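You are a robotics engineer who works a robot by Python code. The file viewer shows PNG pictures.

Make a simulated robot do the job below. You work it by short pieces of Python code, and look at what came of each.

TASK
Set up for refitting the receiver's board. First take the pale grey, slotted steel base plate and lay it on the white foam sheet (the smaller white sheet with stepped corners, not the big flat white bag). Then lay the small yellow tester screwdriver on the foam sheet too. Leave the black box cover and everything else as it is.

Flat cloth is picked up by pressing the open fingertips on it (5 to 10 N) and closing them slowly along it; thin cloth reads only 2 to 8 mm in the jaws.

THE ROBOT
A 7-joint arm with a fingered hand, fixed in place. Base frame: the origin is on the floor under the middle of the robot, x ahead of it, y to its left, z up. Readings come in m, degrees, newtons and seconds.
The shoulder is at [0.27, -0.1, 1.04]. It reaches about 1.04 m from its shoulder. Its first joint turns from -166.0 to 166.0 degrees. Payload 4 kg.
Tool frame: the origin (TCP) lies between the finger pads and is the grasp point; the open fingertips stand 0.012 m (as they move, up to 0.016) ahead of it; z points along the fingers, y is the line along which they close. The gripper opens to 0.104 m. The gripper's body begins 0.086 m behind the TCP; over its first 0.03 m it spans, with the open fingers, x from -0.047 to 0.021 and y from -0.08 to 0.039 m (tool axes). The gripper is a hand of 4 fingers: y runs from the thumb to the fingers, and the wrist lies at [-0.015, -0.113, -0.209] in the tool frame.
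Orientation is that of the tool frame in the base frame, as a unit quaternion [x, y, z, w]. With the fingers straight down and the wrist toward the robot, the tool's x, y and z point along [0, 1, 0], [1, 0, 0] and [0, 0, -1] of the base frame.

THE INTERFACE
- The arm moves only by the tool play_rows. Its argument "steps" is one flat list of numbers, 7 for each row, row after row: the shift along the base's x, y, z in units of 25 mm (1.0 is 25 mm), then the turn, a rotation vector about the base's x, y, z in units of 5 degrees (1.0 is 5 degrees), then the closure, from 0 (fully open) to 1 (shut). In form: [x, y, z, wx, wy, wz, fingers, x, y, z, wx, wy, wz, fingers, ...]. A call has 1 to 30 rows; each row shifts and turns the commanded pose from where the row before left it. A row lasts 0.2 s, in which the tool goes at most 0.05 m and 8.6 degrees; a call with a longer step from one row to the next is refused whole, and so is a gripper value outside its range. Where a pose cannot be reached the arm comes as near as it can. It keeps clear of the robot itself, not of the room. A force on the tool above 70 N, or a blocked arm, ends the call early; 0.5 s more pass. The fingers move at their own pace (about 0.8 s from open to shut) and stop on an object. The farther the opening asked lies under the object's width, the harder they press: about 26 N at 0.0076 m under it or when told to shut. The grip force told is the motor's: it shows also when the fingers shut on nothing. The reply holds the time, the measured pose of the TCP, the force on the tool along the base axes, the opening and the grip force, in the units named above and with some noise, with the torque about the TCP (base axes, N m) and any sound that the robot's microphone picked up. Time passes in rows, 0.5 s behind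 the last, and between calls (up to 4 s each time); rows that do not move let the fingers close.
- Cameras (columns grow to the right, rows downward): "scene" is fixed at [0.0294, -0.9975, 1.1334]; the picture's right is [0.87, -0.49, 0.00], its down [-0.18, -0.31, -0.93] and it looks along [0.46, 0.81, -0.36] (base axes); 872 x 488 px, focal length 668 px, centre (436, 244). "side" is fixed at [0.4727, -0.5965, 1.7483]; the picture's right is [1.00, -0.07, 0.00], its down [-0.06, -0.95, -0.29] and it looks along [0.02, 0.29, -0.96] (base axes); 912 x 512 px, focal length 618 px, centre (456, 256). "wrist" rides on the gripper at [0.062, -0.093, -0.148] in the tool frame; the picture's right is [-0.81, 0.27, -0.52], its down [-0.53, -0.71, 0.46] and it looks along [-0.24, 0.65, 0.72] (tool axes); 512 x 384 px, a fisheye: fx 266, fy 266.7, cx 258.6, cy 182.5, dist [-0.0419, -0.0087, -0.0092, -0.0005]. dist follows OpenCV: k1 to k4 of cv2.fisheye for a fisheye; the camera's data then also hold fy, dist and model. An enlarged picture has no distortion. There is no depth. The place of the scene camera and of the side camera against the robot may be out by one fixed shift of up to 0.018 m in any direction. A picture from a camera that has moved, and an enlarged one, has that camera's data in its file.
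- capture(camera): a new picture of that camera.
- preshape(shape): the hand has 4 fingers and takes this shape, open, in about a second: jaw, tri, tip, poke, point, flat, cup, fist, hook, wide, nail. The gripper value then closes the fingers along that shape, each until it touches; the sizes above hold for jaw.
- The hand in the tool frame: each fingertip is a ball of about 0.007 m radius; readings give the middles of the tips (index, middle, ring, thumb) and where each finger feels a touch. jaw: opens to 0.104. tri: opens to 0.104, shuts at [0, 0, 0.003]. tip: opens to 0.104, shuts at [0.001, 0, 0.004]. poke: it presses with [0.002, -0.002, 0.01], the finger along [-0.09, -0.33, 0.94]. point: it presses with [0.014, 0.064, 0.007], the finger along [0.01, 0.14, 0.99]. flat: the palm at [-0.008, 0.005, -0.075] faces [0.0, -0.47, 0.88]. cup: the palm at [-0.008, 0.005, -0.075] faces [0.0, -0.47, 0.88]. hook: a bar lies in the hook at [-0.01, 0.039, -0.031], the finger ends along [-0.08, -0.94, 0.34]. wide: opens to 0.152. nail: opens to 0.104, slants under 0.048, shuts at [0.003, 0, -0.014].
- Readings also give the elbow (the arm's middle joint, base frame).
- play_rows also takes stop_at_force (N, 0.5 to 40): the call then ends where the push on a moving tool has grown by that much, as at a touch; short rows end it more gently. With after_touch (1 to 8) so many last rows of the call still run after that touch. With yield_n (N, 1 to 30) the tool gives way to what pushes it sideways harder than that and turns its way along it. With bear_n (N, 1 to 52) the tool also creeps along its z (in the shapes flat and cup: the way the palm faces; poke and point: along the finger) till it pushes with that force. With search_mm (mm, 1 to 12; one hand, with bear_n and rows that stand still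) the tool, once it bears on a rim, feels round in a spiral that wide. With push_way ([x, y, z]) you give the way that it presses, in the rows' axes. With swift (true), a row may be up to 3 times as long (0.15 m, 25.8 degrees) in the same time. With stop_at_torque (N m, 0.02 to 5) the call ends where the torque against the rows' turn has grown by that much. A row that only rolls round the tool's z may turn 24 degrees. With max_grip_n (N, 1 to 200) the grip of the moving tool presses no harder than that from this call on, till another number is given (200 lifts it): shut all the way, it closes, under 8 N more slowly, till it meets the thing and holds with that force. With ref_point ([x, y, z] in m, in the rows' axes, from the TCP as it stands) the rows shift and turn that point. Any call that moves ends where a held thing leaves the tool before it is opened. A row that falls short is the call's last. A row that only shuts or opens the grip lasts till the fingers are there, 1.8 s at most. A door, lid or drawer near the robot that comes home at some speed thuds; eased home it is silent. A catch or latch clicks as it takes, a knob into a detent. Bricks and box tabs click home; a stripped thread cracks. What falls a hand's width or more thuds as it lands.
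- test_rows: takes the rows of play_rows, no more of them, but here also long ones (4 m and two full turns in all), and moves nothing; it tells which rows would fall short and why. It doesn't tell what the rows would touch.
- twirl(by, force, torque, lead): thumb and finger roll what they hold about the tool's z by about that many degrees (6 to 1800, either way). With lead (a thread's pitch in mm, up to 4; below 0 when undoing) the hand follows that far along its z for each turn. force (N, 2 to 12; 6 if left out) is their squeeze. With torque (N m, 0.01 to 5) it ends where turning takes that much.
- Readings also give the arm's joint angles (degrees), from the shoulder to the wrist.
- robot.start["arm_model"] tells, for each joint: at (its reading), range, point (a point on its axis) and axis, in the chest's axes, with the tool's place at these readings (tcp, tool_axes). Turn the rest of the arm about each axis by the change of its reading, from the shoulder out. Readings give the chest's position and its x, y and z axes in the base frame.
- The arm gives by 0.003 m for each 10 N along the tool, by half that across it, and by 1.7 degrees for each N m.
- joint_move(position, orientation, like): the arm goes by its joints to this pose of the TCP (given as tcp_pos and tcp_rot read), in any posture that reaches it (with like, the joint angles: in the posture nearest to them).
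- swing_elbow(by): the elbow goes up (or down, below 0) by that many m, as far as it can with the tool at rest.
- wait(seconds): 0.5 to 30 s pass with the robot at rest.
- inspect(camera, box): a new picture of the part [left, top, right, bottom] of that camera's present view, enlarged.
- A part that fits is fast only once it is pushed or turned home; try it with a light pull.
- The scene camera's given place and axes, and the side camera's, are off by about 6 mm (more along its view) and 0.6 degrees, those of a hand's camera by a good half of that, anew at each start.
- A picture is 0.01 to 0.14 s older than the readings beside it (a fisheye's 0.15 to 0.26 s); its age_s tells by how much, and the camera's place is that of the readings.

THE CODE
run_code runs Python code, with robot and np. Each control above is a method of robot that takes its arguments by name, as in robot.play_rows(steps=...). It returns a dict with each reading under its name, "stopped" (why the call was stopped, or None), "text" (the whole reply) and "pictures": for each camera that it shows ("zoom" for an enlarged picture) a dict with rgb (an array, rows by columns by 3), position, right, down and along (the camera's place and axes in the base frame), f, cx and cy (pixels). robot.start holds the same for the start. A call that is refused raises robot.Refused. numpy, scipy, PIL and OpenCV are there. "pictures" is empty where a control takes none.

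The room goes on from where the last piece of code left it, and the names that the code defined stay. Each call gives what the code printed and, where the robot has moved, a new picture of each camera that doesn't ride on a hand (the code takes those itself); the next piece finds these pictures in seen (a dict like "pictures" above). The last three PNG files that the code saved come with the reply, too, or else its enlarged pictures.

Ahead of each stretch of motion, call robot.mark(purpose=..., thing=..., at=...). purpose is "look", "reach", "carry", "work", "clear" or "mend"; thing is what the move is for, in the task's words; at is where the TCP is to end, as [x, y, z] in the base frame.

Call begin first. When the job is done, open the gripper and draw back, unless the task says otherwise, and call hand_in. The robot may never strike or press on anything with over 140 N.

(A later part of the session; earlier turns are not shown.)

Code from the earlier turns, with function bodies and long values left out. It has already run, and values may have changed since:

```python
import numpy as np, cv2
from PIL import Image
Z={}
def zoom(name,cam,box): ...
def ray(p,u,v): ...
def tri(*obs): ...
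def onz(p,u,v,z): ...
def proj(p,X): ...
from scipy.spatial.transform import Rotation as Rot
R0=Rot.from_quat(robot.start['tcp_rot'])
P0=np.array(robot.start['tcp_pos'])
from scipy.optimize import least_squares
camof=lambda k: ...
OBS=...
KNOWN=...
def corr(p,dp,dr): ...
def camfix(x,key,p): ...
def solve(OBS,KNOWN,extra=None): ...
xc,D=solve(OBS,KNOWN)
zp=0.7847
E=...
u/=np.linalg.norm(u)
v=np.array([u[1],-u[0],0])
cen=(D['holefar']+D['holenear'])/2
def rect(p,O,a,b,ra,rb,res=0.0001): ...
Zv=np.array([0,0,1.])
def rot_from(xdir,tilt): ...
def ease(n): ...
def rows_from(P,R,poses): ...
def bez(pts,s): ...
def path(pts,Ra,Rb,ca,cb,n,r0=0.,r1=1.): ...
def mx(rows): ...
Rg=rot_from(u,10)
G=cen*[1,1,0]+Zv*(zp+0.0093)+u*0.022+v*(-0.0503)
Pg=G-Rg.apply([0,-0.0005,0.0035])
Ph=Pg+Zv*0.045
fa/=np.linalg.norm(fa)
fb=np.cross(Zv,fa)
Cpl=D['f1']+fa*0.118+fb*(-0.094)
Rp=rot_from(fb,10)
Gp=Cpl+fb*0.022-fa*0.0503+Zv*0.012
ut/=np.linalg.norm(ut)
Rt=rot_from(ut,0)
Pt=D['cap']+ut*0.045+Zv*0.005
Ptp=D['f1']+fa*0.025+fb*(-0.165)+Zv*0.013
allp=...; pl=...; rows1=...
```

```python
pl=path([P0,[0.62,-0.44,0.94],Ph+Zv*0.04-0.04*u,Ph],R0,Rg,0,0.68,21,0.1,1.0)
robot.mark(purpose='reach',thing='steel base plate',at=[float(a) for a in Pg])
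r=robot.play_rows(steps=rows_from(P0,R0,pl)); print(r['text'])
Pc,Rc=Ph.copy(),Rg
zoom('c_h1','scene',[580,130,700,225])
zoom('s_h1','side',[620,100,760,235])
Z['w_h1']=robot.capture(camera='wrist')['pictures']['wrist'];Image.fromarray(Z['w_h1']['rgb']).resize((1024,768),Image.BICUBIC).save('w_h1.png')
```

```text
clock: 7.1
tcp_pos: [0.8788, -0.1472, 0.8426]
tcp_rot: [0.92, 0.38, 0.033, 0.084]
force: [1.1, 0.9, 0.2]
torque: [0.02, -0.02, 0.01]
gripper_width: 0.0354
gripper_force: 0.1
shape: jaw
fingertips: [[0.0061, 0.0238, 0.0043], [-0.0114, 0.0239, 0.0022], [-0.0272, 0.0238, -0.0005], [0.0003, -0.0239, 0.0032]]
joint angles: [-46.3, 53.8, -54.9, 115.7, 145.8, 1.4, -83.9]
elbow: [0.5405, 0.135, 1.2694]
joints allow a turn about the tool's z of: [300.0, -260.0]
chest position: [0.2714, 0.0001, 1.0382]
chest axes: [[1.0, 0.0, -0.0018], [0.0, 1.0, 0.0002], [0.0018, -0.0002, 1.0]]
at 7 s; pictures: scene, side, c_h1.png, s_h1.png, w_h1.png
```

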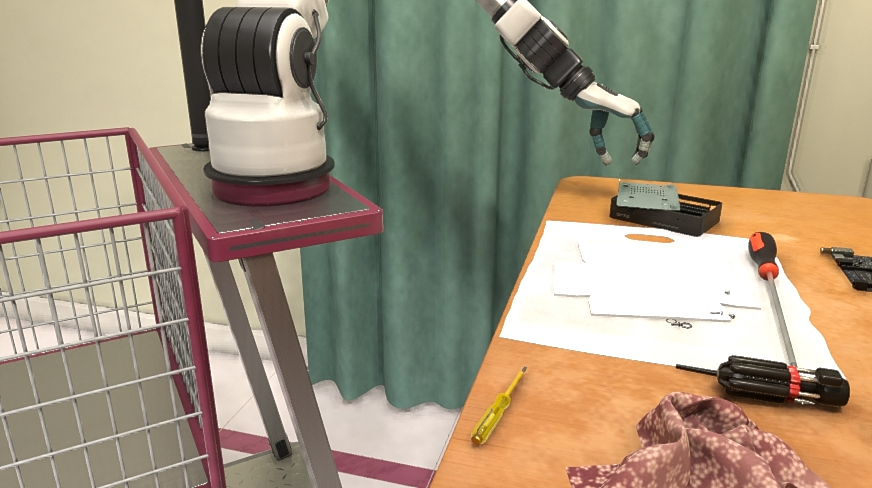

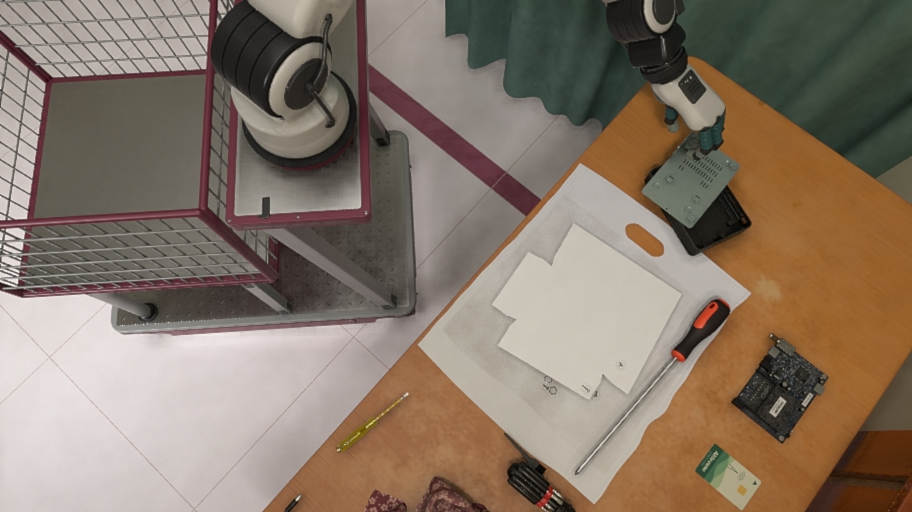

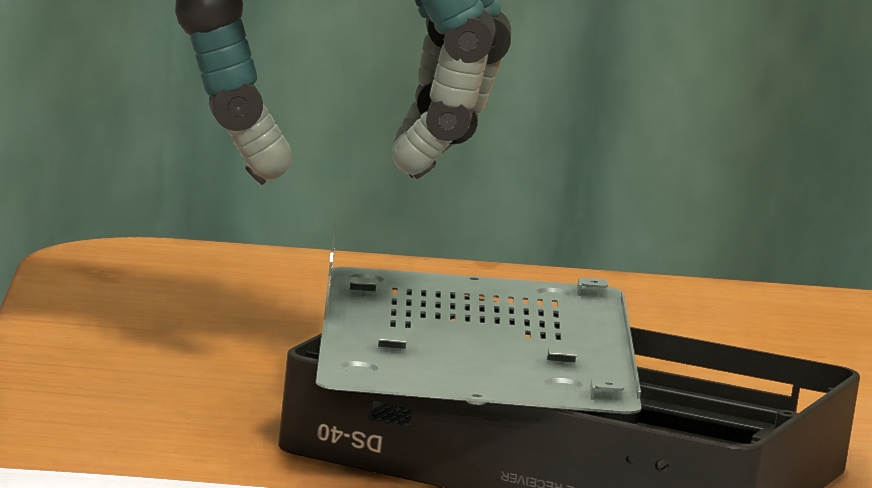

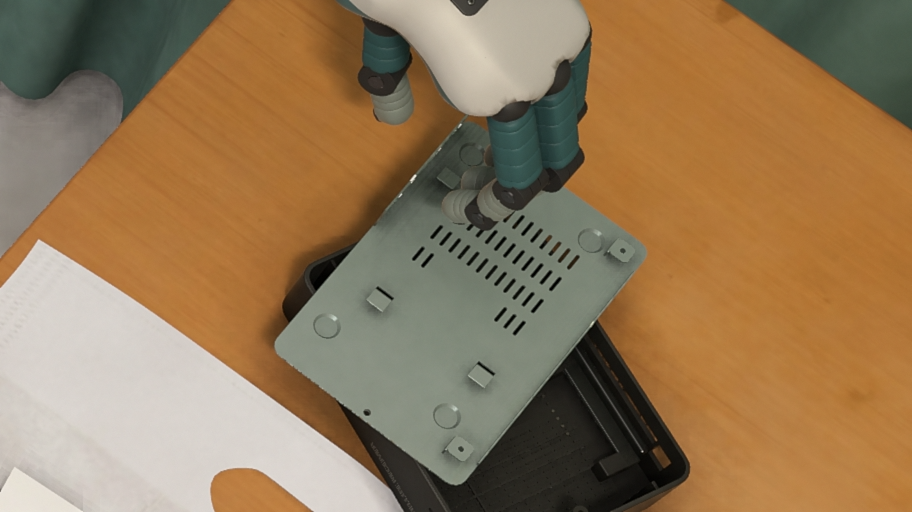

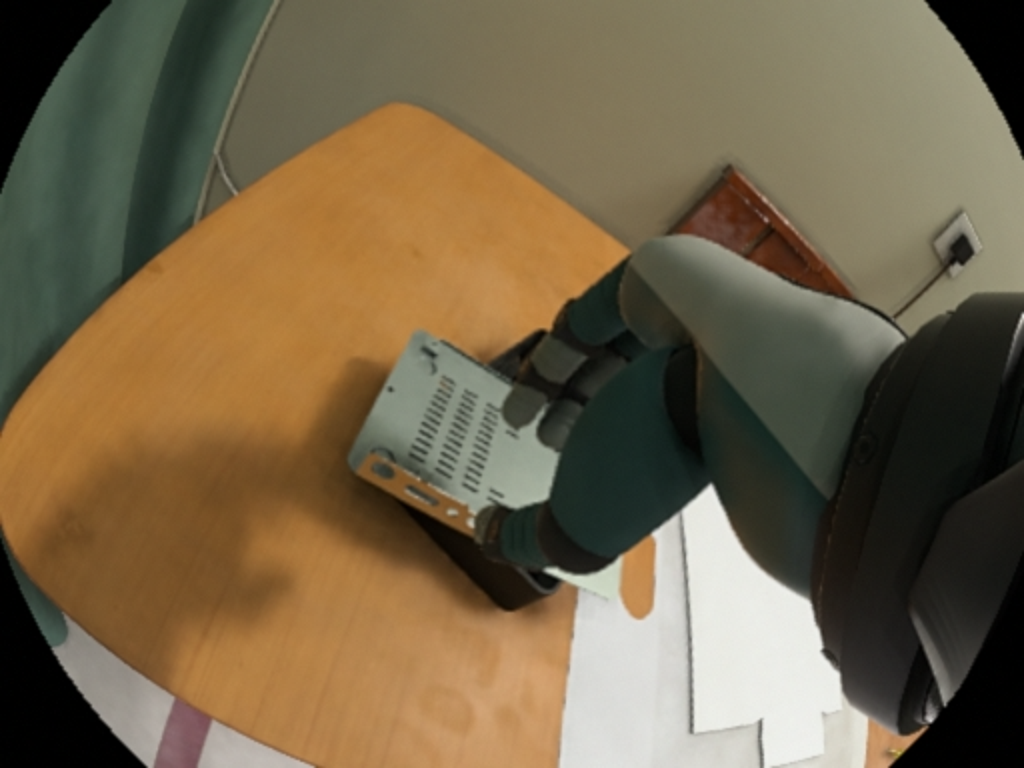

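```python
zoom('w_h2','wrist',[165,155,295,285])
zoom('c_h2','scene',[595,140,660,200])
zoom('s_h2','side',[655,110,735,175])
rr=robot.capture(camera='wrist'); print(rr['text']); print(rr['pictures']['wrist']['position'],Z['w_h1']['position'])
R1=Rot.from_quat(r['tcp_rot']);P1=np.array(r['tcp_pos'])
print(P1+R1.apply([0.062,-0.093,-0.148]), P0+R0.apply([0.062,-0.093,-0.148]),robot.start['pictures']['wrist']['position'])
FT1=[P1+R1.apply(t) for t in r['fingertips']]
CAM={k:camfix(xc,k,Z[k]) for k in Z}
for X in FT1: print(X,[proj(CAM[k],X).round(0) for k in ['c_h2','s_h2','w_h2']])
for n in ['holefar','tabfar','flangetop','d2']: print(n,proj(CAM['w_h2'],D[n]))
```

```text
taken
[ 0.841  -0.0225  0.9721] [ 0.841  -0.0225  0.9721]
[ 0.8397 -0.0195  0.9713] [ 0.2594 -0.3774  1.0995] [ 0.2578 -0.3771  1.0999]
[ 0.9002 -0.16    0.8426] [array([488., 143.]), array([492., 242.]), array([364., 196.])]
[ 0.8876 -0.1722  0.8448] [array([487., 152.]), array([446., 295.]), array([436., 233.])]
[ 0.876  -0.1829  0.8475] [array([485., 157.]), array([403., 340.]), array([502., 265.])]
[ 0.8628 -0.1308  0.8352] [array([261., 168.]), array([274., 142.]), array([319., 418.])]
holefar [121.3091 148.3917]
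tabfar [205.1592  64.5486]
flangetop [ 82.2239 267.6693]
d2 [191.3242 105.6235]
at 7 s; pictures: w_h2.png, c_h2.png, s_h2.png
```

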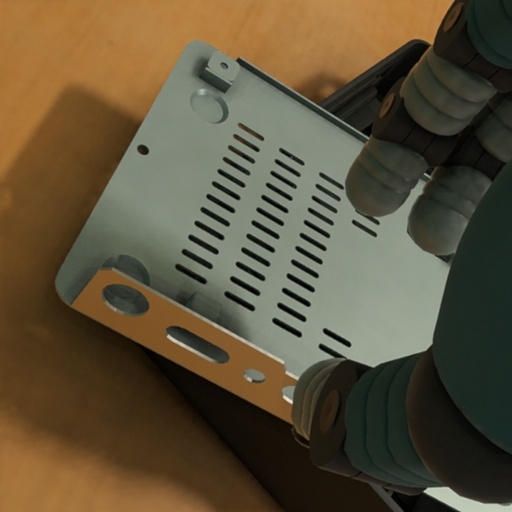

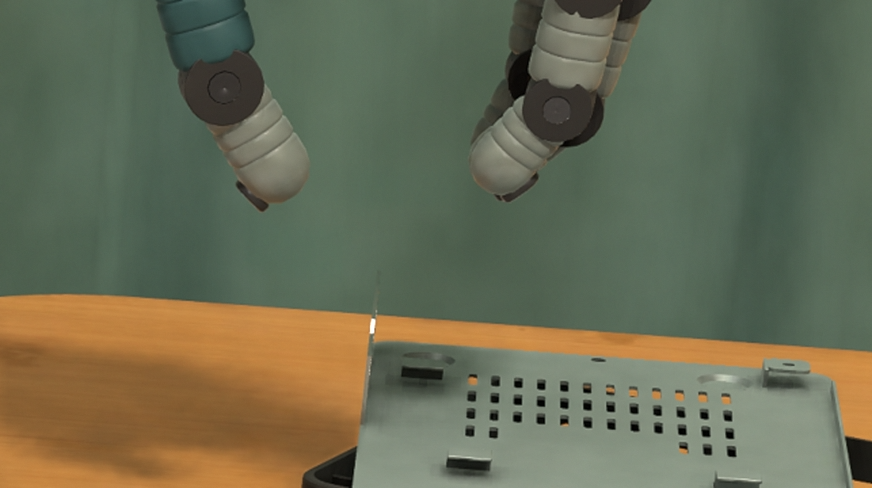

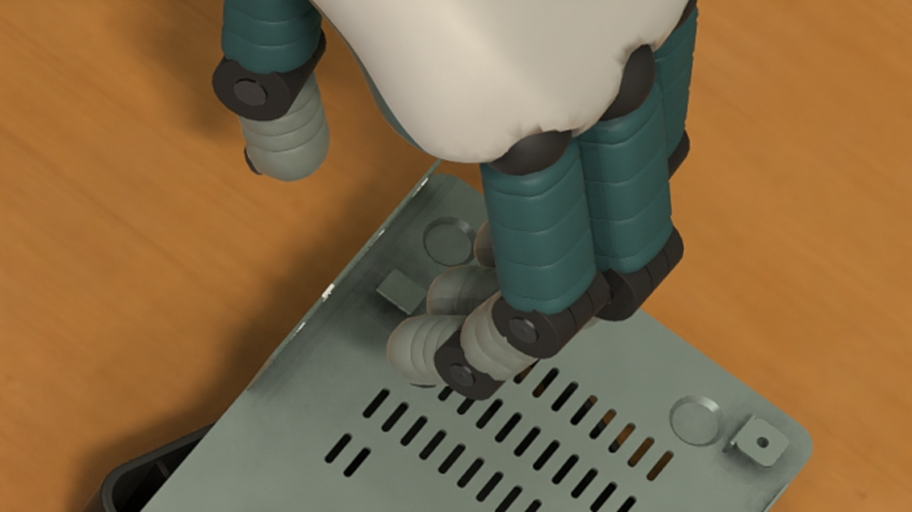

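```python
w0=robot.start['pictures']['wrist']
def camR(p): return Rot.from_matrix(np.array([p['right'],p['down'],p['along']]).T)
Rct=R0.inv()*camR(w0); pct=R0.inv().apply(w0['position']-P0)
def tool_from_cam(p):
    R=camR(p)*Rct.inv(); return np.array(p['position'])-R.apply(pct),R
P1,R1=tool_from_cam(Z['w_h2']); print(pct,P1,R1.as_quat(),Ph,Rg.as_quat())
FT1=[P1+R1.apply(t) for t in r['fingertips']]
for X in FT1: print(X,[proj(CAM[k],X).round(0) for k in ['c_h2','s_h2','w_h2']])
OBS['holefar']+=[('w_h2',143,150),('c_h2',598,360)]
OBS['tabfar']+=[('w_h2',224,65.5),('s_h2',763,442),('c_h2',788,364)]
OBS['d2']+=[('w_h2',209,106),('s_h2',696,421)]
OBS['flangetop']=[('s_plate',452,18),('c_plate',196,68),('w_flange',128,64),('w_h2',106,268)]
KNOWN+=[(FT1[3],'c_h2',275,169,2.5),(FT1[2],'c_h2',503,162,2.5),(FT1[3],'s_h2',291,143,3),(FT1[2],'s_h2',422,349,3),(FT1[0],'w_h2',377,186,3),(FT1[1],'w_h2',443,222,3)]
xc,D=solve(OBS,KNOWN)
CAM={k:camfix(xc,k,Z[k]) for k in Z}
for X,k,a,b,s in KNOWN: print(k,(proj(CAM[k],X)-[a,b]).round(1))
```

```text
[ 0.0623 -0.0946 -0.1484] [ 0.881  -0.1514  0.8431] [-0.9201 -0.3814 -0.032  -0.0832] [ 0.8814 -0.1493  0.8425] [0.9208 0.3801 0.0333 0.0806]
[ 0.9024 -0.1642  0.8431] [array([510., 143.]), array([508., 259.]), array([374., 183.])]
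[ 0.8899 -0.1764  0.8452] [array([510., 153.]), array([461., 312.]), array([445., 220.])]
[ 0.8783 -0.1872  0.8479] [array([508., 157.]), array([419., 358.]), array([509., 251.])]
[ 0.865  -0.135   0.8357] [array([282., 168.]), array([289., 159.]), array([333., 398.])]
cost 20.095465199755438 202
[ 0.4288  0.246  -0.9128  0.282   0.1881  0.3163 -1.0673  0.0641  0.971
 -0.0914 -0.0788 -0.722  -0.679  -0.2107 -0.5858 -0.729  -0.6522 -0.6648
  0.0949  0.7257  2.5053]
holefar [ 0.9499 -0.1542  0.7865] [0.4 0.4 0.4]
holenear [ 0.8485 -0.2545  0.787 ] [0.6 0.5 0.5]
tabfar [ 0.9721 -0.1884  0.7911] [0.4 0.4 0.5]
tabnear [ 0.8843 -0.2752  0.7914] [0.7 0.5 0.6]
flangetop [ 0.9126 -0.1215  0.8038] [0.4 0.4 0.5]
d3 [ 0.8376 -0.2133  0.7871] [0.6 0.5 0.5]
d4 [ 0.8824 -0.2585  0.7874] [0.6 0.5 0.6]
d2 [ 0.9612 -0.1806  0.7868] [0.4 0.4 0.5]
tip [ 0.4089 -0.5186  0.758 ] [0.6 0.7 0.8]
cap [ 0.2989 -0.5954  0.7577] [0.7 0.9 0.9]
f1 [ 0.7005 -0.2577  0.7545] [0.9 0.8 0.8]
f2 [ 0.8613 -0.392   0.7546] [1.1 0.8 0.8]
f3 [ 0.7488 -0.5441  0.7546] [1.1 0.7 0.9]
f4 [ 0.7144 -0.5098  0.755 ] [1.  0.7 0.8]
f5 [ 0.6878 -0.5476  0.7545] [1.1 0.8 0.9]
f6 [ 0.5549 -0.4537  0.7545] [0.8 0.7 0.8]
f7 [ 0.5885 -0.4147  0.7546] [0.8 0.7 0.8]
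f8 [ 0.5511 -0.3876  0.7544] [0.7 0.7 0.8]
f9 [ 0.6194 -0.3028  0.7547] [0.8 0.8 0.8]
f10 [ 0.6551 -0.3296  0.7548] [0.8 0.8 0.8]
screw1 [ 0.7444 -0.498   0.7571] [1.1 0.8 1.1]
c_hand [ 3.9 -2.9]
c_hand [-0.2  4. ]
c_hand [-0.4  2.8]
c_hand [ 0.1 -5.9]
w_foam [ 0.7 -1.9]
w_foam [-2.2  2.1]
s_hand [-1.2  1.8]
c_h2 [-0.   2.8]
c_h2 [-1.6 -0.8]
s_h2 [-0.2  3.1]
s_h2 [-0.2 -3.5]
w_h2 [-2.5 -2.5]
w_h2 [ 2.6 -2.1]
at 7 s; pictures: none, as the robot has not moved
```

```python
u=D['holefar']-D['holenear'];u[2]=0;u/=np.linalg.norm(u); v=np.array([u[1],-u[0],0])
cen=(D['holefar']+D['holenear'])/2; zp=np.mean([D[n][2] for n in ['holefar','holenear','d2','d3','d4']])
S=CAM['s_plate']
vl=[(onz(S,*q,zp)-cen)@v for q in E['left']]; print(vl,(D['flangetop']-cen)@v,D['flangetop'][2]-zp,zp,np.degrees(np.arctan2(u[1],u[0])))
G=cen*[1,1,0]+Zv*(zp+0.0097)+u*0.022+v*(-0.0500)
Pg=G-R1.apply([0,0,0.0035]); print(Pg,Pg-P1)
pl=path([P1,Pg*[1,1,0]+Zv*(Pg[2]+0.02),Pg],R1,R1,0.68,0.72,7)
robot.mark(purpose='reach',thing='steel base plate',at=[float(a) for a in Pg])
r=robot.play_rows(steps=rows_from(P1,R1,pl),stop_at_force=5); print(r['text'])
zoom('c_g','scene',[595,155,690,215])
zoom('s_g','side',[645,110,735,185])
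zoom('w_g','wrist',[175,150,305,280])
print(tool_from_cam(Z['w_g'])[0])
```

```text
[np.float64(-0.05014274784663945), np.float64(-0.05005485580579991), np.float64(-0.05093031891379255), np.float64(-0.05046729525657484)] -0.04947341343393297 0.01683056784832926 0.7869556210362525 44.68363872569806
[ 0.8792 -0.1529  0.8001] [-0.0018 -0.0014 -0.043 ]
clock: 9.5
tcp_pos: [0.8773, -0.1492, 0.8001]
tcp_rot: [0.92, 0.381, 0.033, 0.083]
force: [0.5, 0.7, -0.2]
torque: [-0.01, 0.03, 0.03]
gripper_width: 0.0287
gripper_force: 0.0
shape: jaw
fingertips: [[0.0054, 0.0217, 0.0038], [-0.012, 0.0215, 0.0044], [-0.0263, 0.0217, 0.0003], [-0.0001, -0.0228, 0.0029]]
joint angles: [-47.0, 60.9, -55.5, 115.7, 145.0, 6.0, -77.7]
elbow: [0.5593, 0.1552, 1.2227]
joints allow a turn about the tool's z of: [300.0, -260.0]
chest position: [0.2714, 0.0002, 1.0382]
chest axes: [[1.0, 0.0, -0.0019], [0.0, 1.0, 0.0001], [0.0019, -0.0001, 1.0]]
[ 0.8791 -0.151   0.8003]
at 10 s; pictures: scene, side, c_g.png, s_g.png, w_g.png
```

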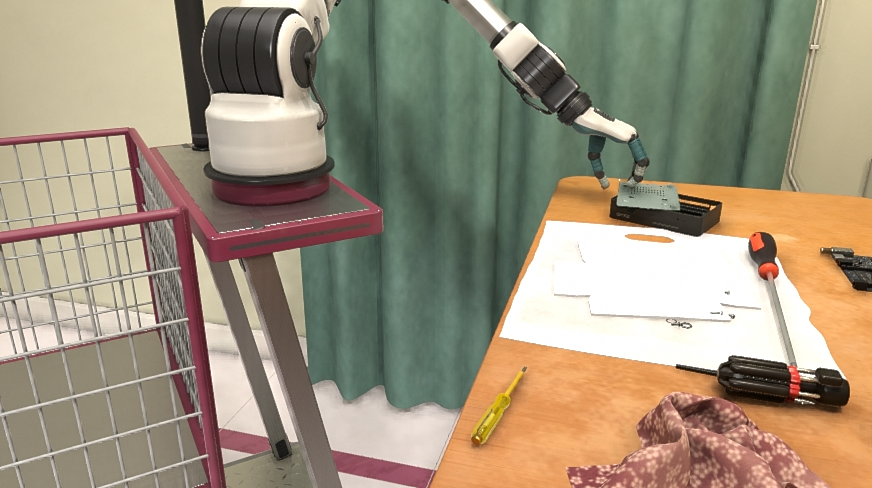

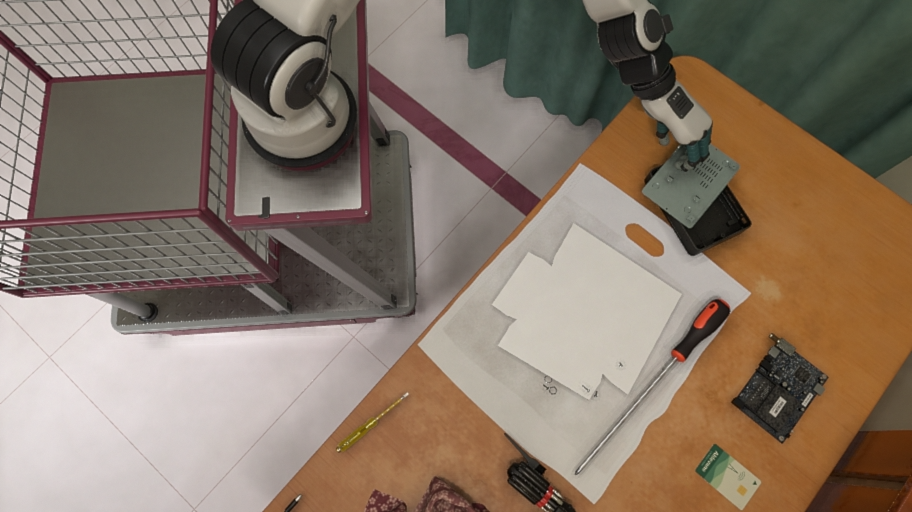

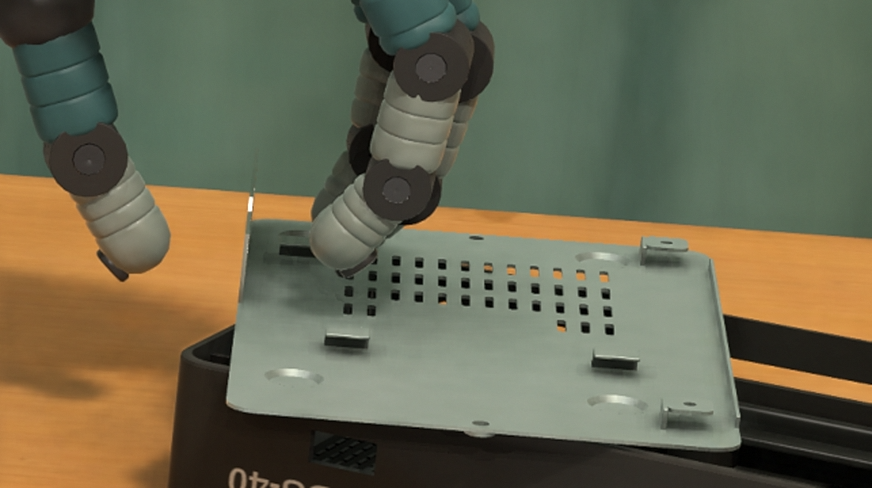

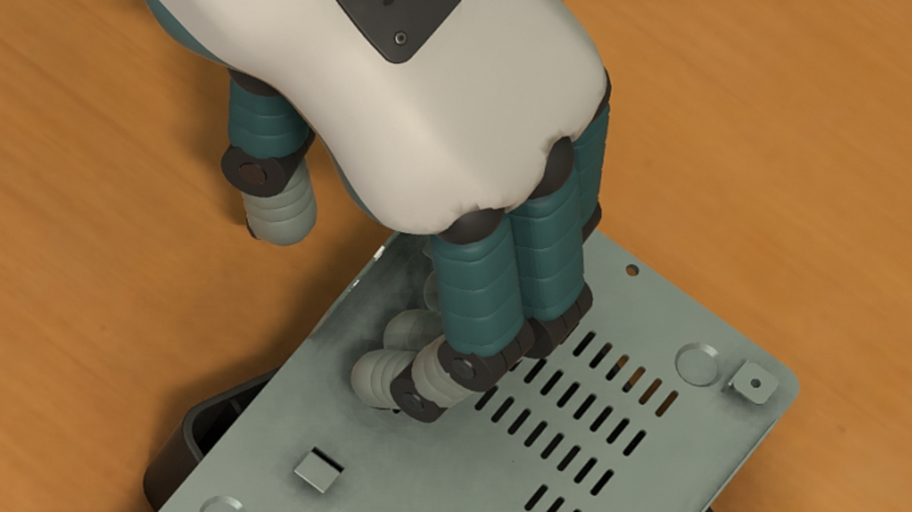

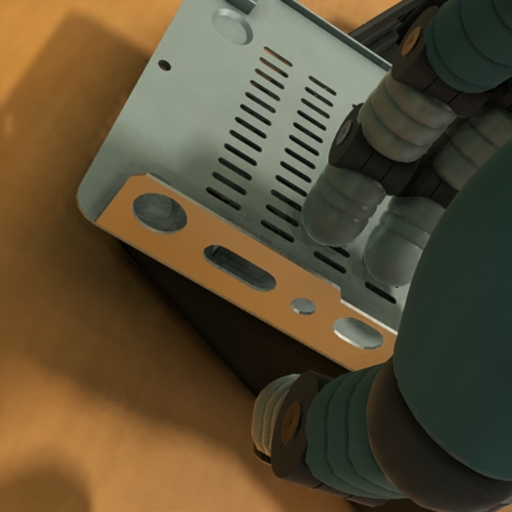

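```python
robot.mark(purpose='reach',thing='steel base plate',at=[float(a) for a in Pg+v*0.0012])
d=v*0.0012/0.025
r=robot.play_rows(steps=[float(d[0]),float(d[1]),0,0,0,0,0.85, 0,0,0,0,0,0,1.0, 0,0,0,0,0,0,1.0]); print(r['text'])
zoom('c_g2','scene',[595,155,690,215])
zoom('s_g2','side',[635,110,755,235])
zoom('w_g2','wrist',[175,150,305,280])
print(tool_from_cam(Z['w_g2'])[0])
```

```text
clock: 11.2
tcp_pos: [0.8797, -0.1497, 0.8009]
tcp_rot: [0.92, 0.381, 0.033, 0.083]
force: [0.4, 0.1, -0.7]
mean force: [-0.09, 0.28, 0.04]
torque: [0.02, 0.05, -0.02]
gripper_width: 0.0001
gripper_force: 26.8
shape: jaw
fingertips: [[0.0069, 0.0052, 0.0039], [-0.0102, 0.0049, 0.0034], [-0.0267, -0.0003, 0.0006], [0.0004, -0.0054, 0.0007]]
touch: [[0.0064, 0.0014, 0.0027], [-0.0117, 0.0015, 0.0016], -, [-0.0003, 0.0007, 0.0023]]
joint angles: [-46.7, 60.9, -55.4, 115.4, 144.9, 5.9, -77.7]
elbow: [0.5557, 0.1583, 1.2286]
joints allow a turn about the tool's z of: [300.0, -260.0]
chest position: [0.2714, 0.0001, 1.0382]
chest axes: [[1.0, 0.0, -0.0019], [0.0, 1.0, 0.0002], [0.0019, -0.0002, 1.0]]
[ 0.8795 -0.1514  0.8005]
at 11 s; pictures: scene, side, c_g2.png, s_g2.png, w_g2.png
```

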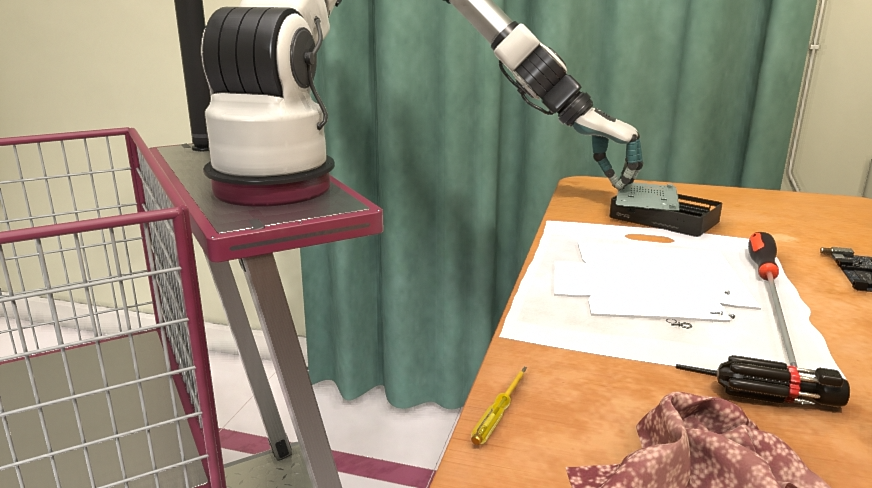

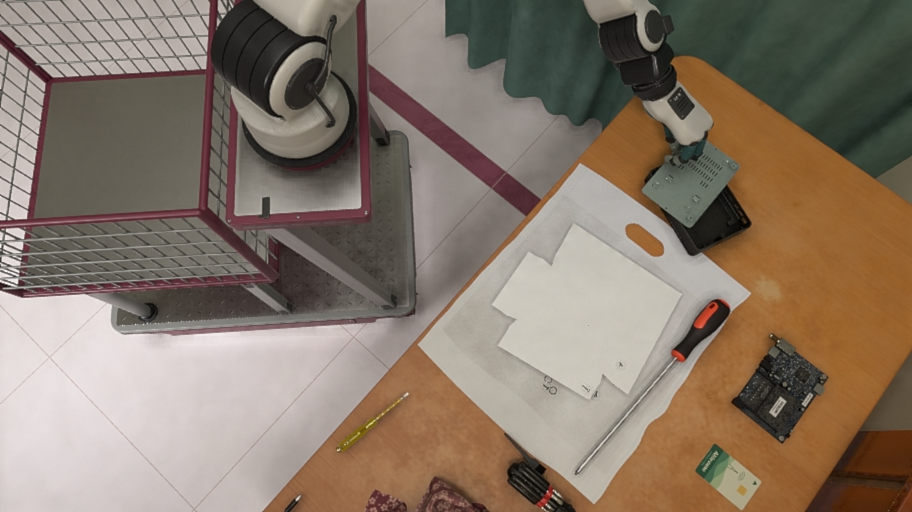

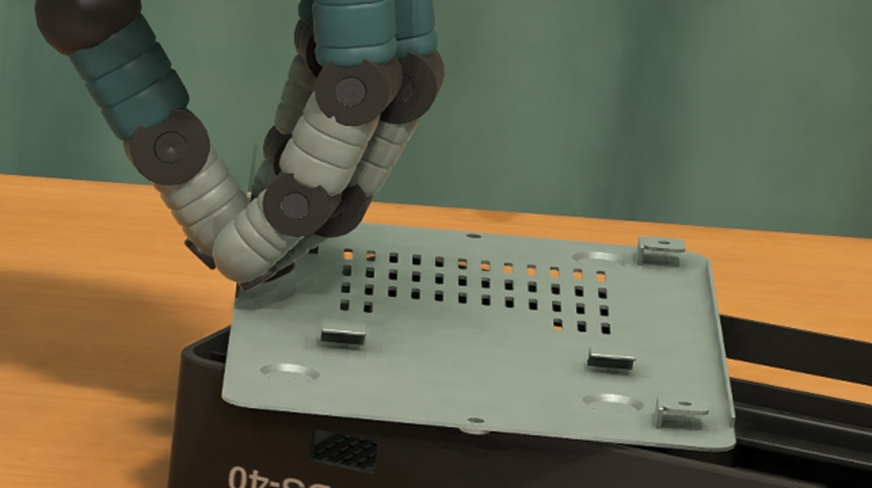

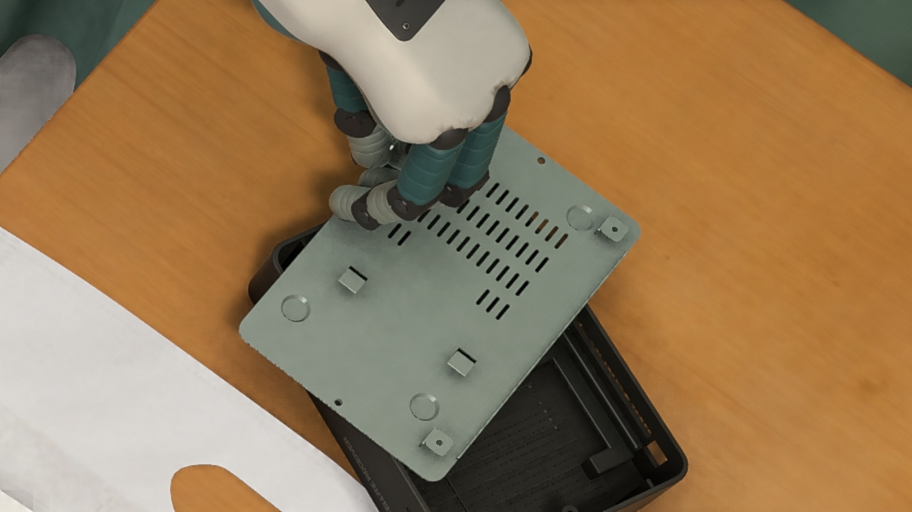

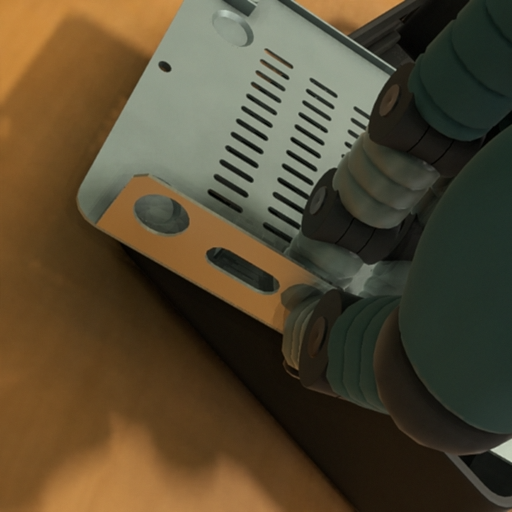

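```python
P2,R2=tool_from_cam(Z['w_g2'])
robot.mark(purpose='carry',thing='steel base plate',at=[float(a) for a in P2+Zv*0.04])
pl=path([P2,P2+Zv*0.04],R2,R2,1,1,7)
r=robot.play_rows(steps=rows_from(P2,R2,pl)); print(r['text'])
zoom('c_l','scene',[590,130,730,235])
zoom('s_l','side',[635,100,765,235])
zoom('w_l','wrist',[165,140,335,310])
print(tool_from_cam(Z['w_l'])[0])
```

```text
clock: 12.9
tcp_pos: [0.8794, -0.152, 0.8415]
tcp_rot: [0.921, 0.38, 0.033, 0.084]
force: [0.3, -0.1, -0.7]
torque: [0.05, 0.0, -0.03]
gripper_width: 0.0001
gripper_force: 25.7
shape: jaw
fingertips: [[0.0048, 0.0053, 0.0037], [-0.0131, 0.004, 0.0025], [-0.0267, -0.0003, 0.0006], [0.0002, -0.0028, 0.0013]]
touch: [[0.0048, 0.0026, 0.0017], [-0.0127, 0.0028, 0.0017], -, [-0.0011, 0.0009, 0.003]]
joint angles: [-46.4, 54.3, -55.2, 116.0, 140.7, 2.1, -78.5]
elbow: [0.5405, 0.1363, 1.2701]
joints allow a turn about the tool's z of: [300.0, -260.0]
chest position: [0.2714, 0.0, 1.0382]
chest axes: [[1.0, 0.0, -0.0019], [0.0, 1.0, 0.0003], [0.0019, -0.0003, 1.0]]
[ 0.8783 -0.1526  0.8407]
at 13 s; pictures: scene, side, c_l.png, s_l.png, w_l.png
```

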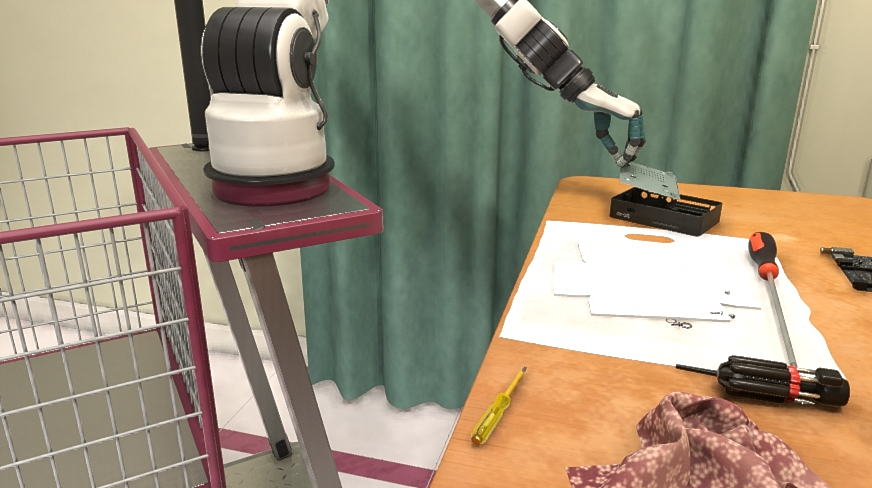

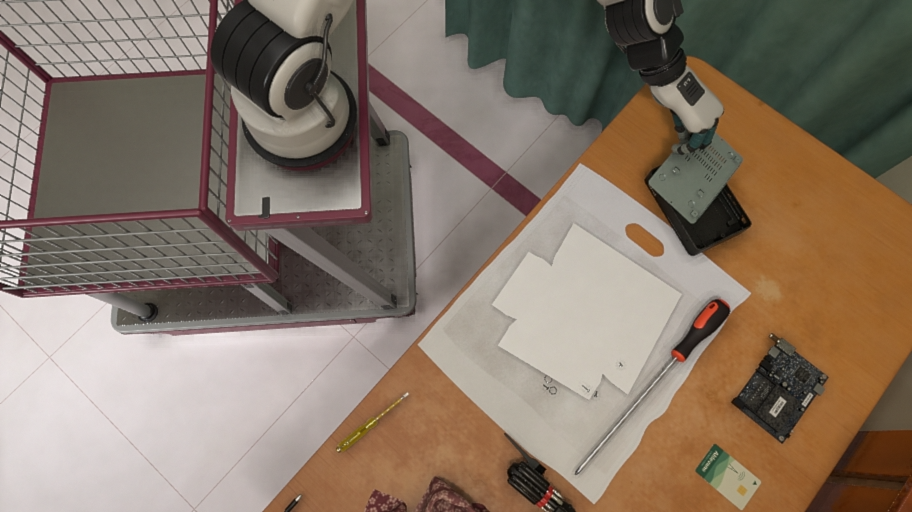

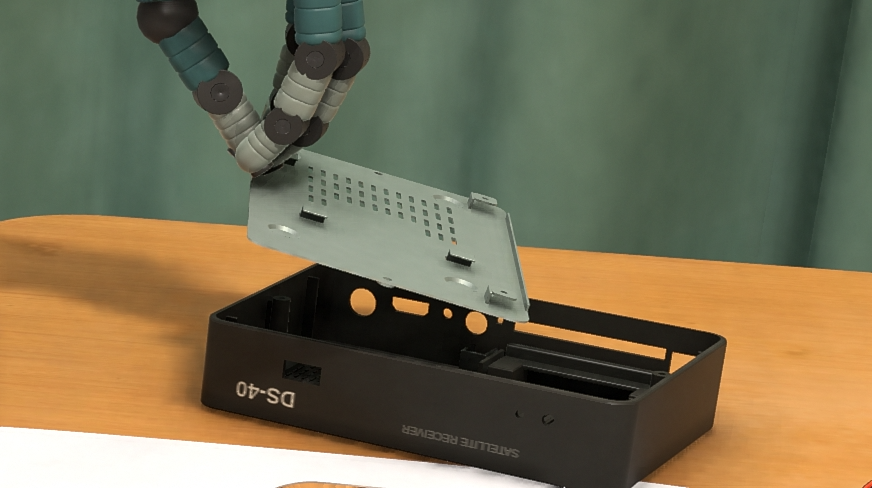

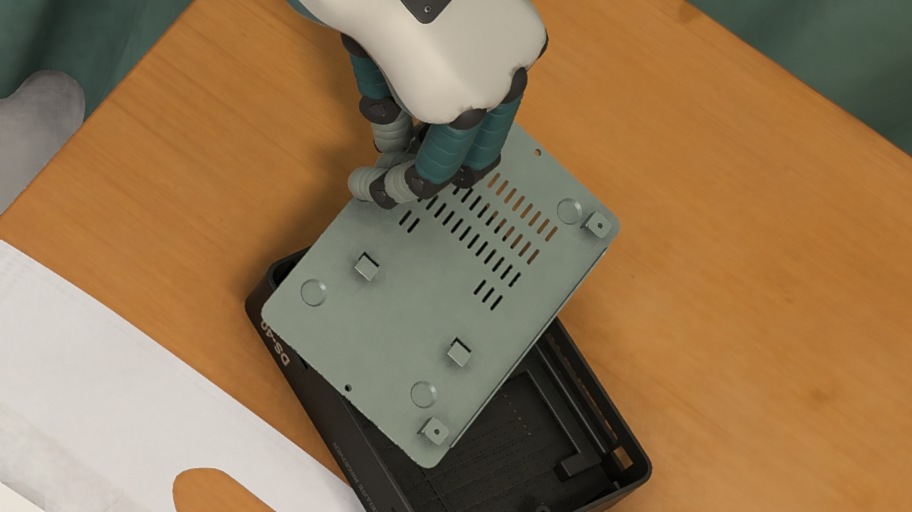

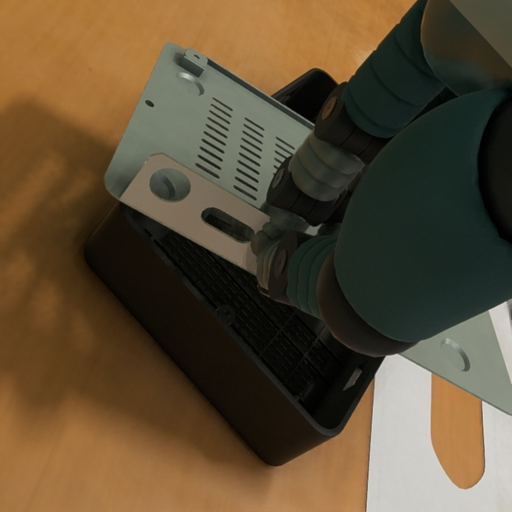

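```python
CAM={k:camfix(xc,k,Z[k]) for k in Z}
Rpl0=Rot.from_matrix(np.array([v,u,Zv]).T); O0=cen*[1,1,0]+Zv*zp
LOC={n:Rpl0.inv().apply(D[n]-O0) for n in ['holefar','holenear','tabfar','tabnear','d2','d3','d4','flangetop']}
def fitplate(obs,O,R):
    def res(y):
        Ry=Rot.from_rotvec(y[3:])*R
        return np.concatenate([proj(camfix(xc,k,Z[k]),O+y[:3]+Ry.apply(LOC[n]))-[a,b] for n,k,a,b in obs])
    s=least_squares(res,np.zeros(6),x_scale=0.01); print('rms',np.sqrt(np.mean(s.fun**2)))
    return O+s.x[:3],Rot.from_rotvec(s.x[3:])*R
obs=[('holefar','s_l',537.5,152.5),('holenear','s_l',348,388),('tabfar','s_l',600,225),('tabnear','s_l',437,432),('d2','s_l',569,211),('d3','s_l',313.5,292),('d4','s_l',424,394),
('holefar','c_l',379,173),('holenear','c_l',388,278),('tabfar','c_l',485,197),('tabnear','c_l',504,293),('d3','c_l',283,229),('d4','c_l',460,282),('holefar','w_l',150,103)]
O3,Rpl3=fitplate(obs,O0+Zv*0.03,Rpl0)
print(O3,np.degrees((Rpl0.inv()*Rpl3).as_rotvec()))
P3,R3=tool_from_cam(Z['w_l'])
for t in r['fingertips']: print('tip in plate frame',Rpl3.inv().apply(P3+R3.apply(t)-O3))
for a in (-.05,.05):
    for b in (-.075,.075): print(a,b,O3+Rpl3.apply([a,b,0]))
print('tcp in plate',Rpl3.inv().apply(P3-O3), Rpl0.inv().apply(P2-O0))
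```

```text
rms 1.0501570419980903
[ 0.8968 -0.2036  0.8175] [ 0.6603 13.4307  1.0321]
tip in plate frame [-0.0464  0.0285  0.0095]
tip in plate frame [-0.0484  0.0106  0.0103]
tip in plate frame [-0.0533 -0.0029  0.0106]
tip in plate frame [-0.0549  0.024   0.0085]
-0.05 -0.075 [ 0.8095 -0.2233  0.8281]
-0.05 0.075 [ 0.9143 -0.1161  0.8302]
0.05 -0.075 [ 0.8792 -0.2911  0.8049]
0.05 0.075 [ 0.9841 -0.1839  0.8069]
tcp in plate [-0.0528  0.0238  0.0108] [-0.0514  0.0232  0.0136]
at 13 s; pictures: none, as the robot has not moved
```

```python
fa=(D['f2']-D['f1'])*[1,1,0];fa/=np.linalg.norm(fa);fb=np.cross(Zv,fa)
zf=np.mean([D['f%d'%i][2] for i in range(1,11)])
Cpl=(D['f1']+fa*0.119+fb*(-0.093))*[1,1,0]+Zv*(zf+0.002)
un=Rpl3.apply([0,1,0]); yaw=np.arctan2(fb[1],fb[0])-np.arctan2(un[1],un[0]); print(np.degrees(yaw))
R4=Rot.from_rotvec(Zv*yaw)*R3
Pfin=Cpl+fa*(-0.052)+fb*0.0236+Zv*0.0125
P4=Pfin+fa*0.004; P4[2]=0.802
print(Pfin,P4)
pl=path([P3,P3+Zv*0.02-u*0.02,P4*[1,1,0]+Zv*0.875+u*0.02,P4*[1,1,0]+Zv*0.85,P4],R3,R4,1,1,16)
for p,rr_,c in pl:
    Rr=rr_*R3.inv(); low=p+Rr.apply(O3+Rpl3.apply([.05,-.075,0])-P3); print(p,low)
rows=rows_from(P3,R3,pl);print(mx(rows))
robot.mark(purpose='carry',thing='steel base plate',at=[float(a) for a in Pfin])
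r=robot.play_rows(steps=rows); print(r['text'])
zoom('c_p','scene',[560,170,760,320])
zoom('s_p','side',[490,205,700,410])
zoom('w_p','wrist',[165,140,335,310])
print(tool_from_cam(Z['w_p'])[0])
```

```text
4.518954768415412
[ 0.7074 -0.3539  0.7691] [ 0.7105 -0.3565  0.802 ]
[ 0.8767 -0.1543  0.8424] [ 0.8777 -0.2928  0.8066]
[ 0.8716 -0.1601  0.8457] [ 0.873  -0.2986  0.81  ]
[ 0.8631 -0.1702  0.8493] [ 0.8649 -0.3087  0.8135]
[ 0.8515 -0.1842  0.8527] [ 0.8541 -0.3227  0.8169]
[ 0.8374 -0.2015  0.8556] [ 0.8408 -0.3399  0.8199]
[ 0.8213 -0.2213  0.858 ] [ 0.8256 -0.3597  0.8222]
[ 0.8038 -0.2429  0.8595] [ 0.8091 -0.3813  0.8237]
[ 0.7855 -0.2654  0.8599] [ 0.7919 -0.4037  0.8241]
[ 0.7673 -0.2878  0.8588] [ 0.7747 -0.4261  0.823 ]
[ 0.7498 -0.3093  0.8557] [ 0.7583 -0.4475  0.82  ]
[ 0.734  -0.3286  0.85  ] [ 0.7434 -0.4668  0.8142]
[ 0.7211 -0.3441  0.8403] [ 0.7313 -0.4823  0.8045]
[ 0.7134 -0.3532  0.8264] [ 0.7243 -0.4913  0.7907]
[ 0.7109 -0.356   0.8133] [ 0.7223 -0.4941  0.7775]
[ 0.7105 -0.3565  0.8049] [ 0.7222 -0.4945  0.7691]
[ 0.7105 -0.3565  0.802 ] [ 0.7223 -0.4945  0.7663]
(16, np.float64(0.028958145967184313), np.float64(0.4408021704732392))
clock: 16.4
tcp_pos: [0.711, -0.3539, 0.8013]
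tcp_rot: [0.905, 0.417, 0.037, 0.079]
force: [0.6, -0.2, -1.1]
torque: [0.04, 0.01, 0.02]
gripper_width: 0.0001
gripper_force: 26.4
shape: jaw
fingertips: [[0.0051, 0.0027, 0.0042], [-0.0117, 0.0041, 0.0034], [-0.0267, -0.0003, 0.0006], [0.0015, -0.0044, 0.0011]]
touch: [[0.0052, 0.0012, 0.0003], [-0.0111, 0.0031, 0.0009], -, [0.0002, 0.0, 0.0026]]
joint angles: [-28.4, 70.1, -69.1, 138.3, 147.3, 54.1, -97.5]
elbow: [0.6421, 0.0562, 1.1701]
joints allow a turn about the tool's z of: [330.0, -110.0]
chest position: [0.2711, -0.0001, 1.0382]
chest axes: [[1.0, -0.0001, -0.0019], [0.0001, 1.0, 0.0007], [0.0019, -0.0007, 1.0]]
[ 0.7124 -0.3558  0.8024]
at 16 s; pictures: scene, side, c_p.png, s_p.png, w_p.png
```

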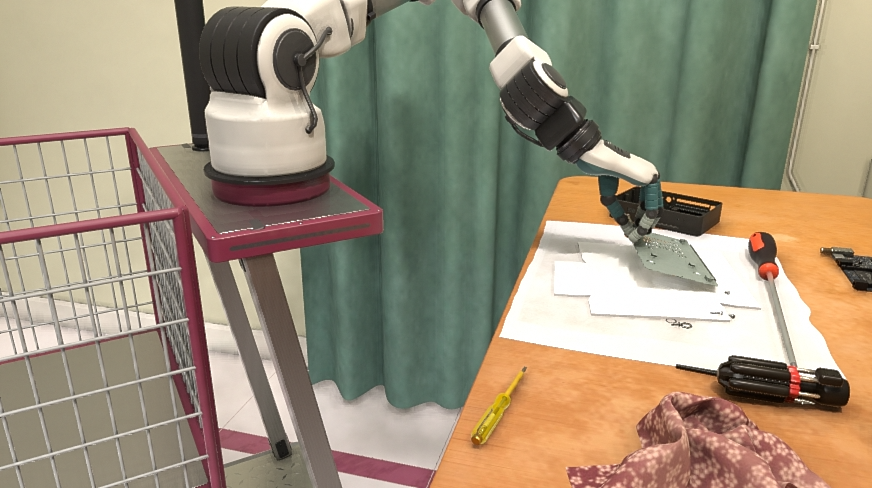

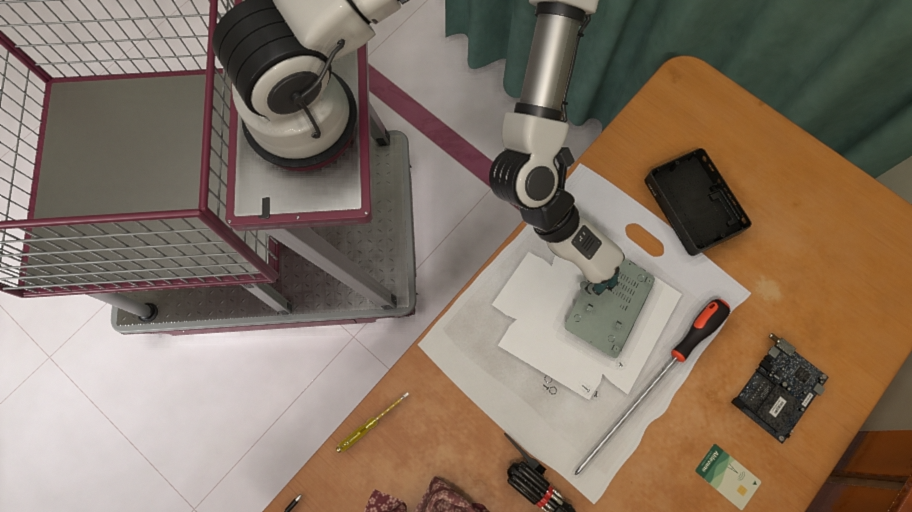

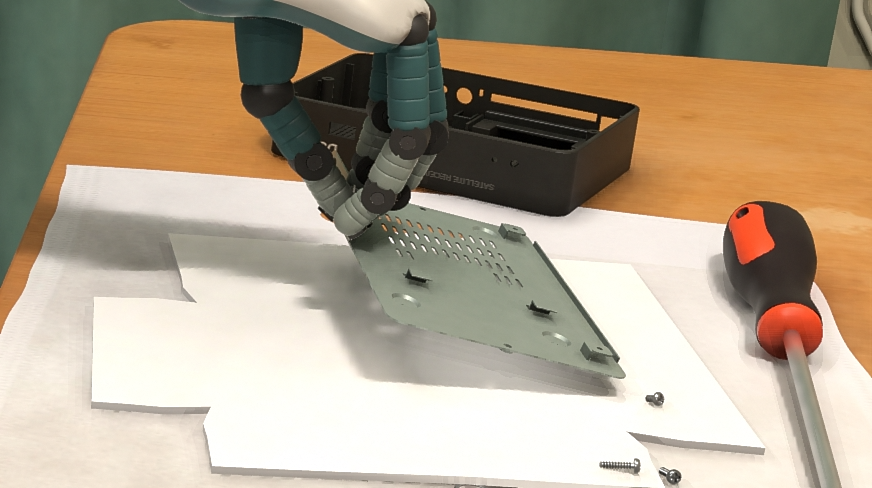

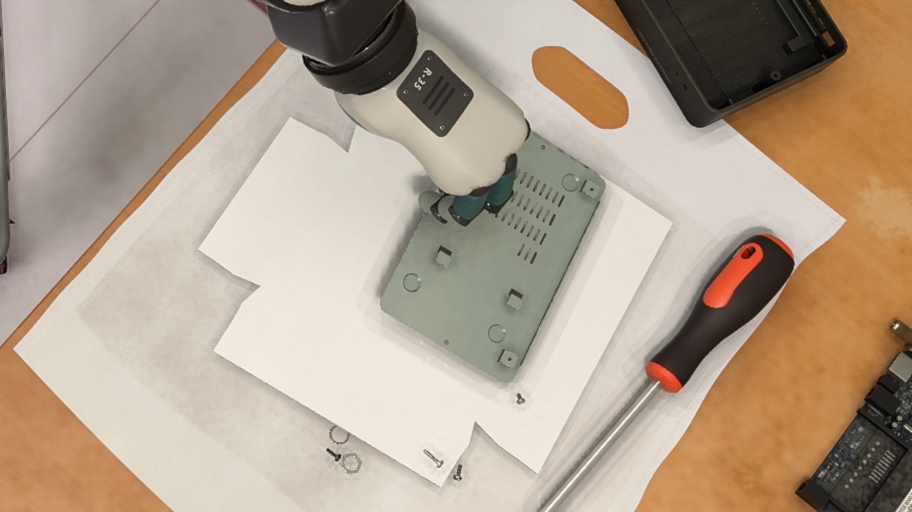

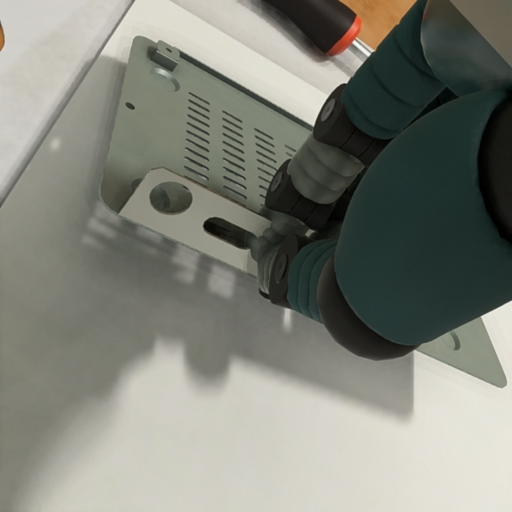

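```python
obs=[('holefar','s_p',543,147),('holenear','s_p',446,342),('tabfar','s_p',591,188),('tabnear','s_p',510,358),('d2','s_p',570,182),('d3','s_p',412,282),('d4','s_p',497,333),
('holefar','c_p',423,208),('holenear','c_p',508,346),('tabfar','c_p',515,229),('tabnear','c_p',600,348),('d3','c_p',406,299),('d4','c_p',556,338),('holefar','w_p',130,106),('tabfar','w_p',169,51)]
O4,Rpl4=fitplate(obs,Cpl+Zv*.02,Rpl3)
Rfo=Rot.from_matrix(np.array([fa,fb,Zv]).T)
print(O4,np.degrees((Rfo.inv()*Rpl4).as_rotvec()))
P4m,R4m=tool_from_cam(Z['w_p'])
for t in r['fingertips']: print('tip in plate frame',Rpl4.inv().apply(P4m+R4m.apply(t)-O4))
for a in (-.05,.05):
    for b in (-.075,.075): print(a,b,Rfo.inv().apply(O4+Rpl4.apply([a,b,0])-D['f1']*[1,1,0]-Zv*zf))
print('tcp in plate',Rpl4.inv().apply(P4m-O4))
```

```text
rms 0.8834035219551123
[ 0.7379 -0.4011  0.7783] [ 1.3741 14.2539  7.0733]
tip in plate frame [-0.0455  0.0295  0.0084]
tip in plate frame [-0.0469  0.0127  0.0098]
tip in plate frame [-0.054  -0.0014  0.0107]
tip in plate frame [-0.0537  0.027   0.0083]
-0.05 -0.075 [ 0.0815 -0.1668  0.033 ]
-0.05 0.075 [ 0.0636 -0.0179  0.0388]
0.05 -0.075 [ 0.1776 -0.1543  0.0086]
0.05 0.075 [ 0.1598 -0.0055  0.0144]
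tcp in plate [-0.0504  0.025   0.0111]
at 16 s; pictures: none, as the robot has not moved
```

```python
R5=Rot.from_rotvec(Zv*np.radians(-6))*R4m
Pa=P4m-Zv*0.007
P5=P4m-fa*0.004; P5[2]=0.7683
pl=[]
for w,dz in [(0.2,0.001),(0.55,0.003),(0.85,0.0055),(1,0.009)]:
    pl.append((P4m-Zv*dz,Rot.from_rotvec(Zv*np.radians(-6*w))*R4m,1))
Pa=pl[-1][0]
for s in [0.17,0.35,0.53,0.7,0.84,0.94,1.0]: pl.append((Pa+(P5-Pa)*s,R5,1))
robot.mark(purpose='carry',thing='steel base plate',at=[float(a) for a in P5])
r=robot.play_rows(steps=rows_from(P4m,R4m,pl),stop_at_force=3.5); print(r['text'])
zoom('c_q','scene',[590,215,740,315])
zoom('s_q','side',[490,205,700,410])
zoom('w_q','wrist',[165,140,335,310])
print(tool_from_cam(Z['w_q'])[0])
```

```text
clock: 19.1
tcp_pos: [0.7079, -0.3521, 0.7693]
tcp_rot: [0.926, 0.367, 0.031, 0.081]
force: [0.8, -0.5, -0.5]
torque: [-0.1, 0.02, 0.03]
gripper_width: 0.0001
gripper_force: 26.6
shape: jaw
fingertips: [[0.0043, 0.0019, 0.0028], [-0.013, 0.0016, 0.0018], [-0.0271, -0.0017, 0.0004], [0.0005, -0.0058, 0.0024]]
touch: [[0.0045, -0.001, 0.0026], [-0.0144, -0.001, 0.0062], [-0.0203, -0.0012, 0.0], [0.001, -0.0023, 0.0025]]
joint angles: [-29.7, 74.0, -65.0, 137.5, 153.8, 49.2, -93.4]
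elbow: [0.6484, 0.0726, 1.1412]
joints allow a turn about the tool's z of: [320.0, -110.0]
chest position: [0.2711, 0.0, 1.0382]
chest axes: [[1.0, 0.0, -0.0018], [0.0, 1.0, 0.0006], [0.0018, -0.0006, 1.0]]
[ 0.7074 -0.3534  0.7677]
at 19 s; pictures: scene, side, c_q.png, s_q.png, w_q.png
```

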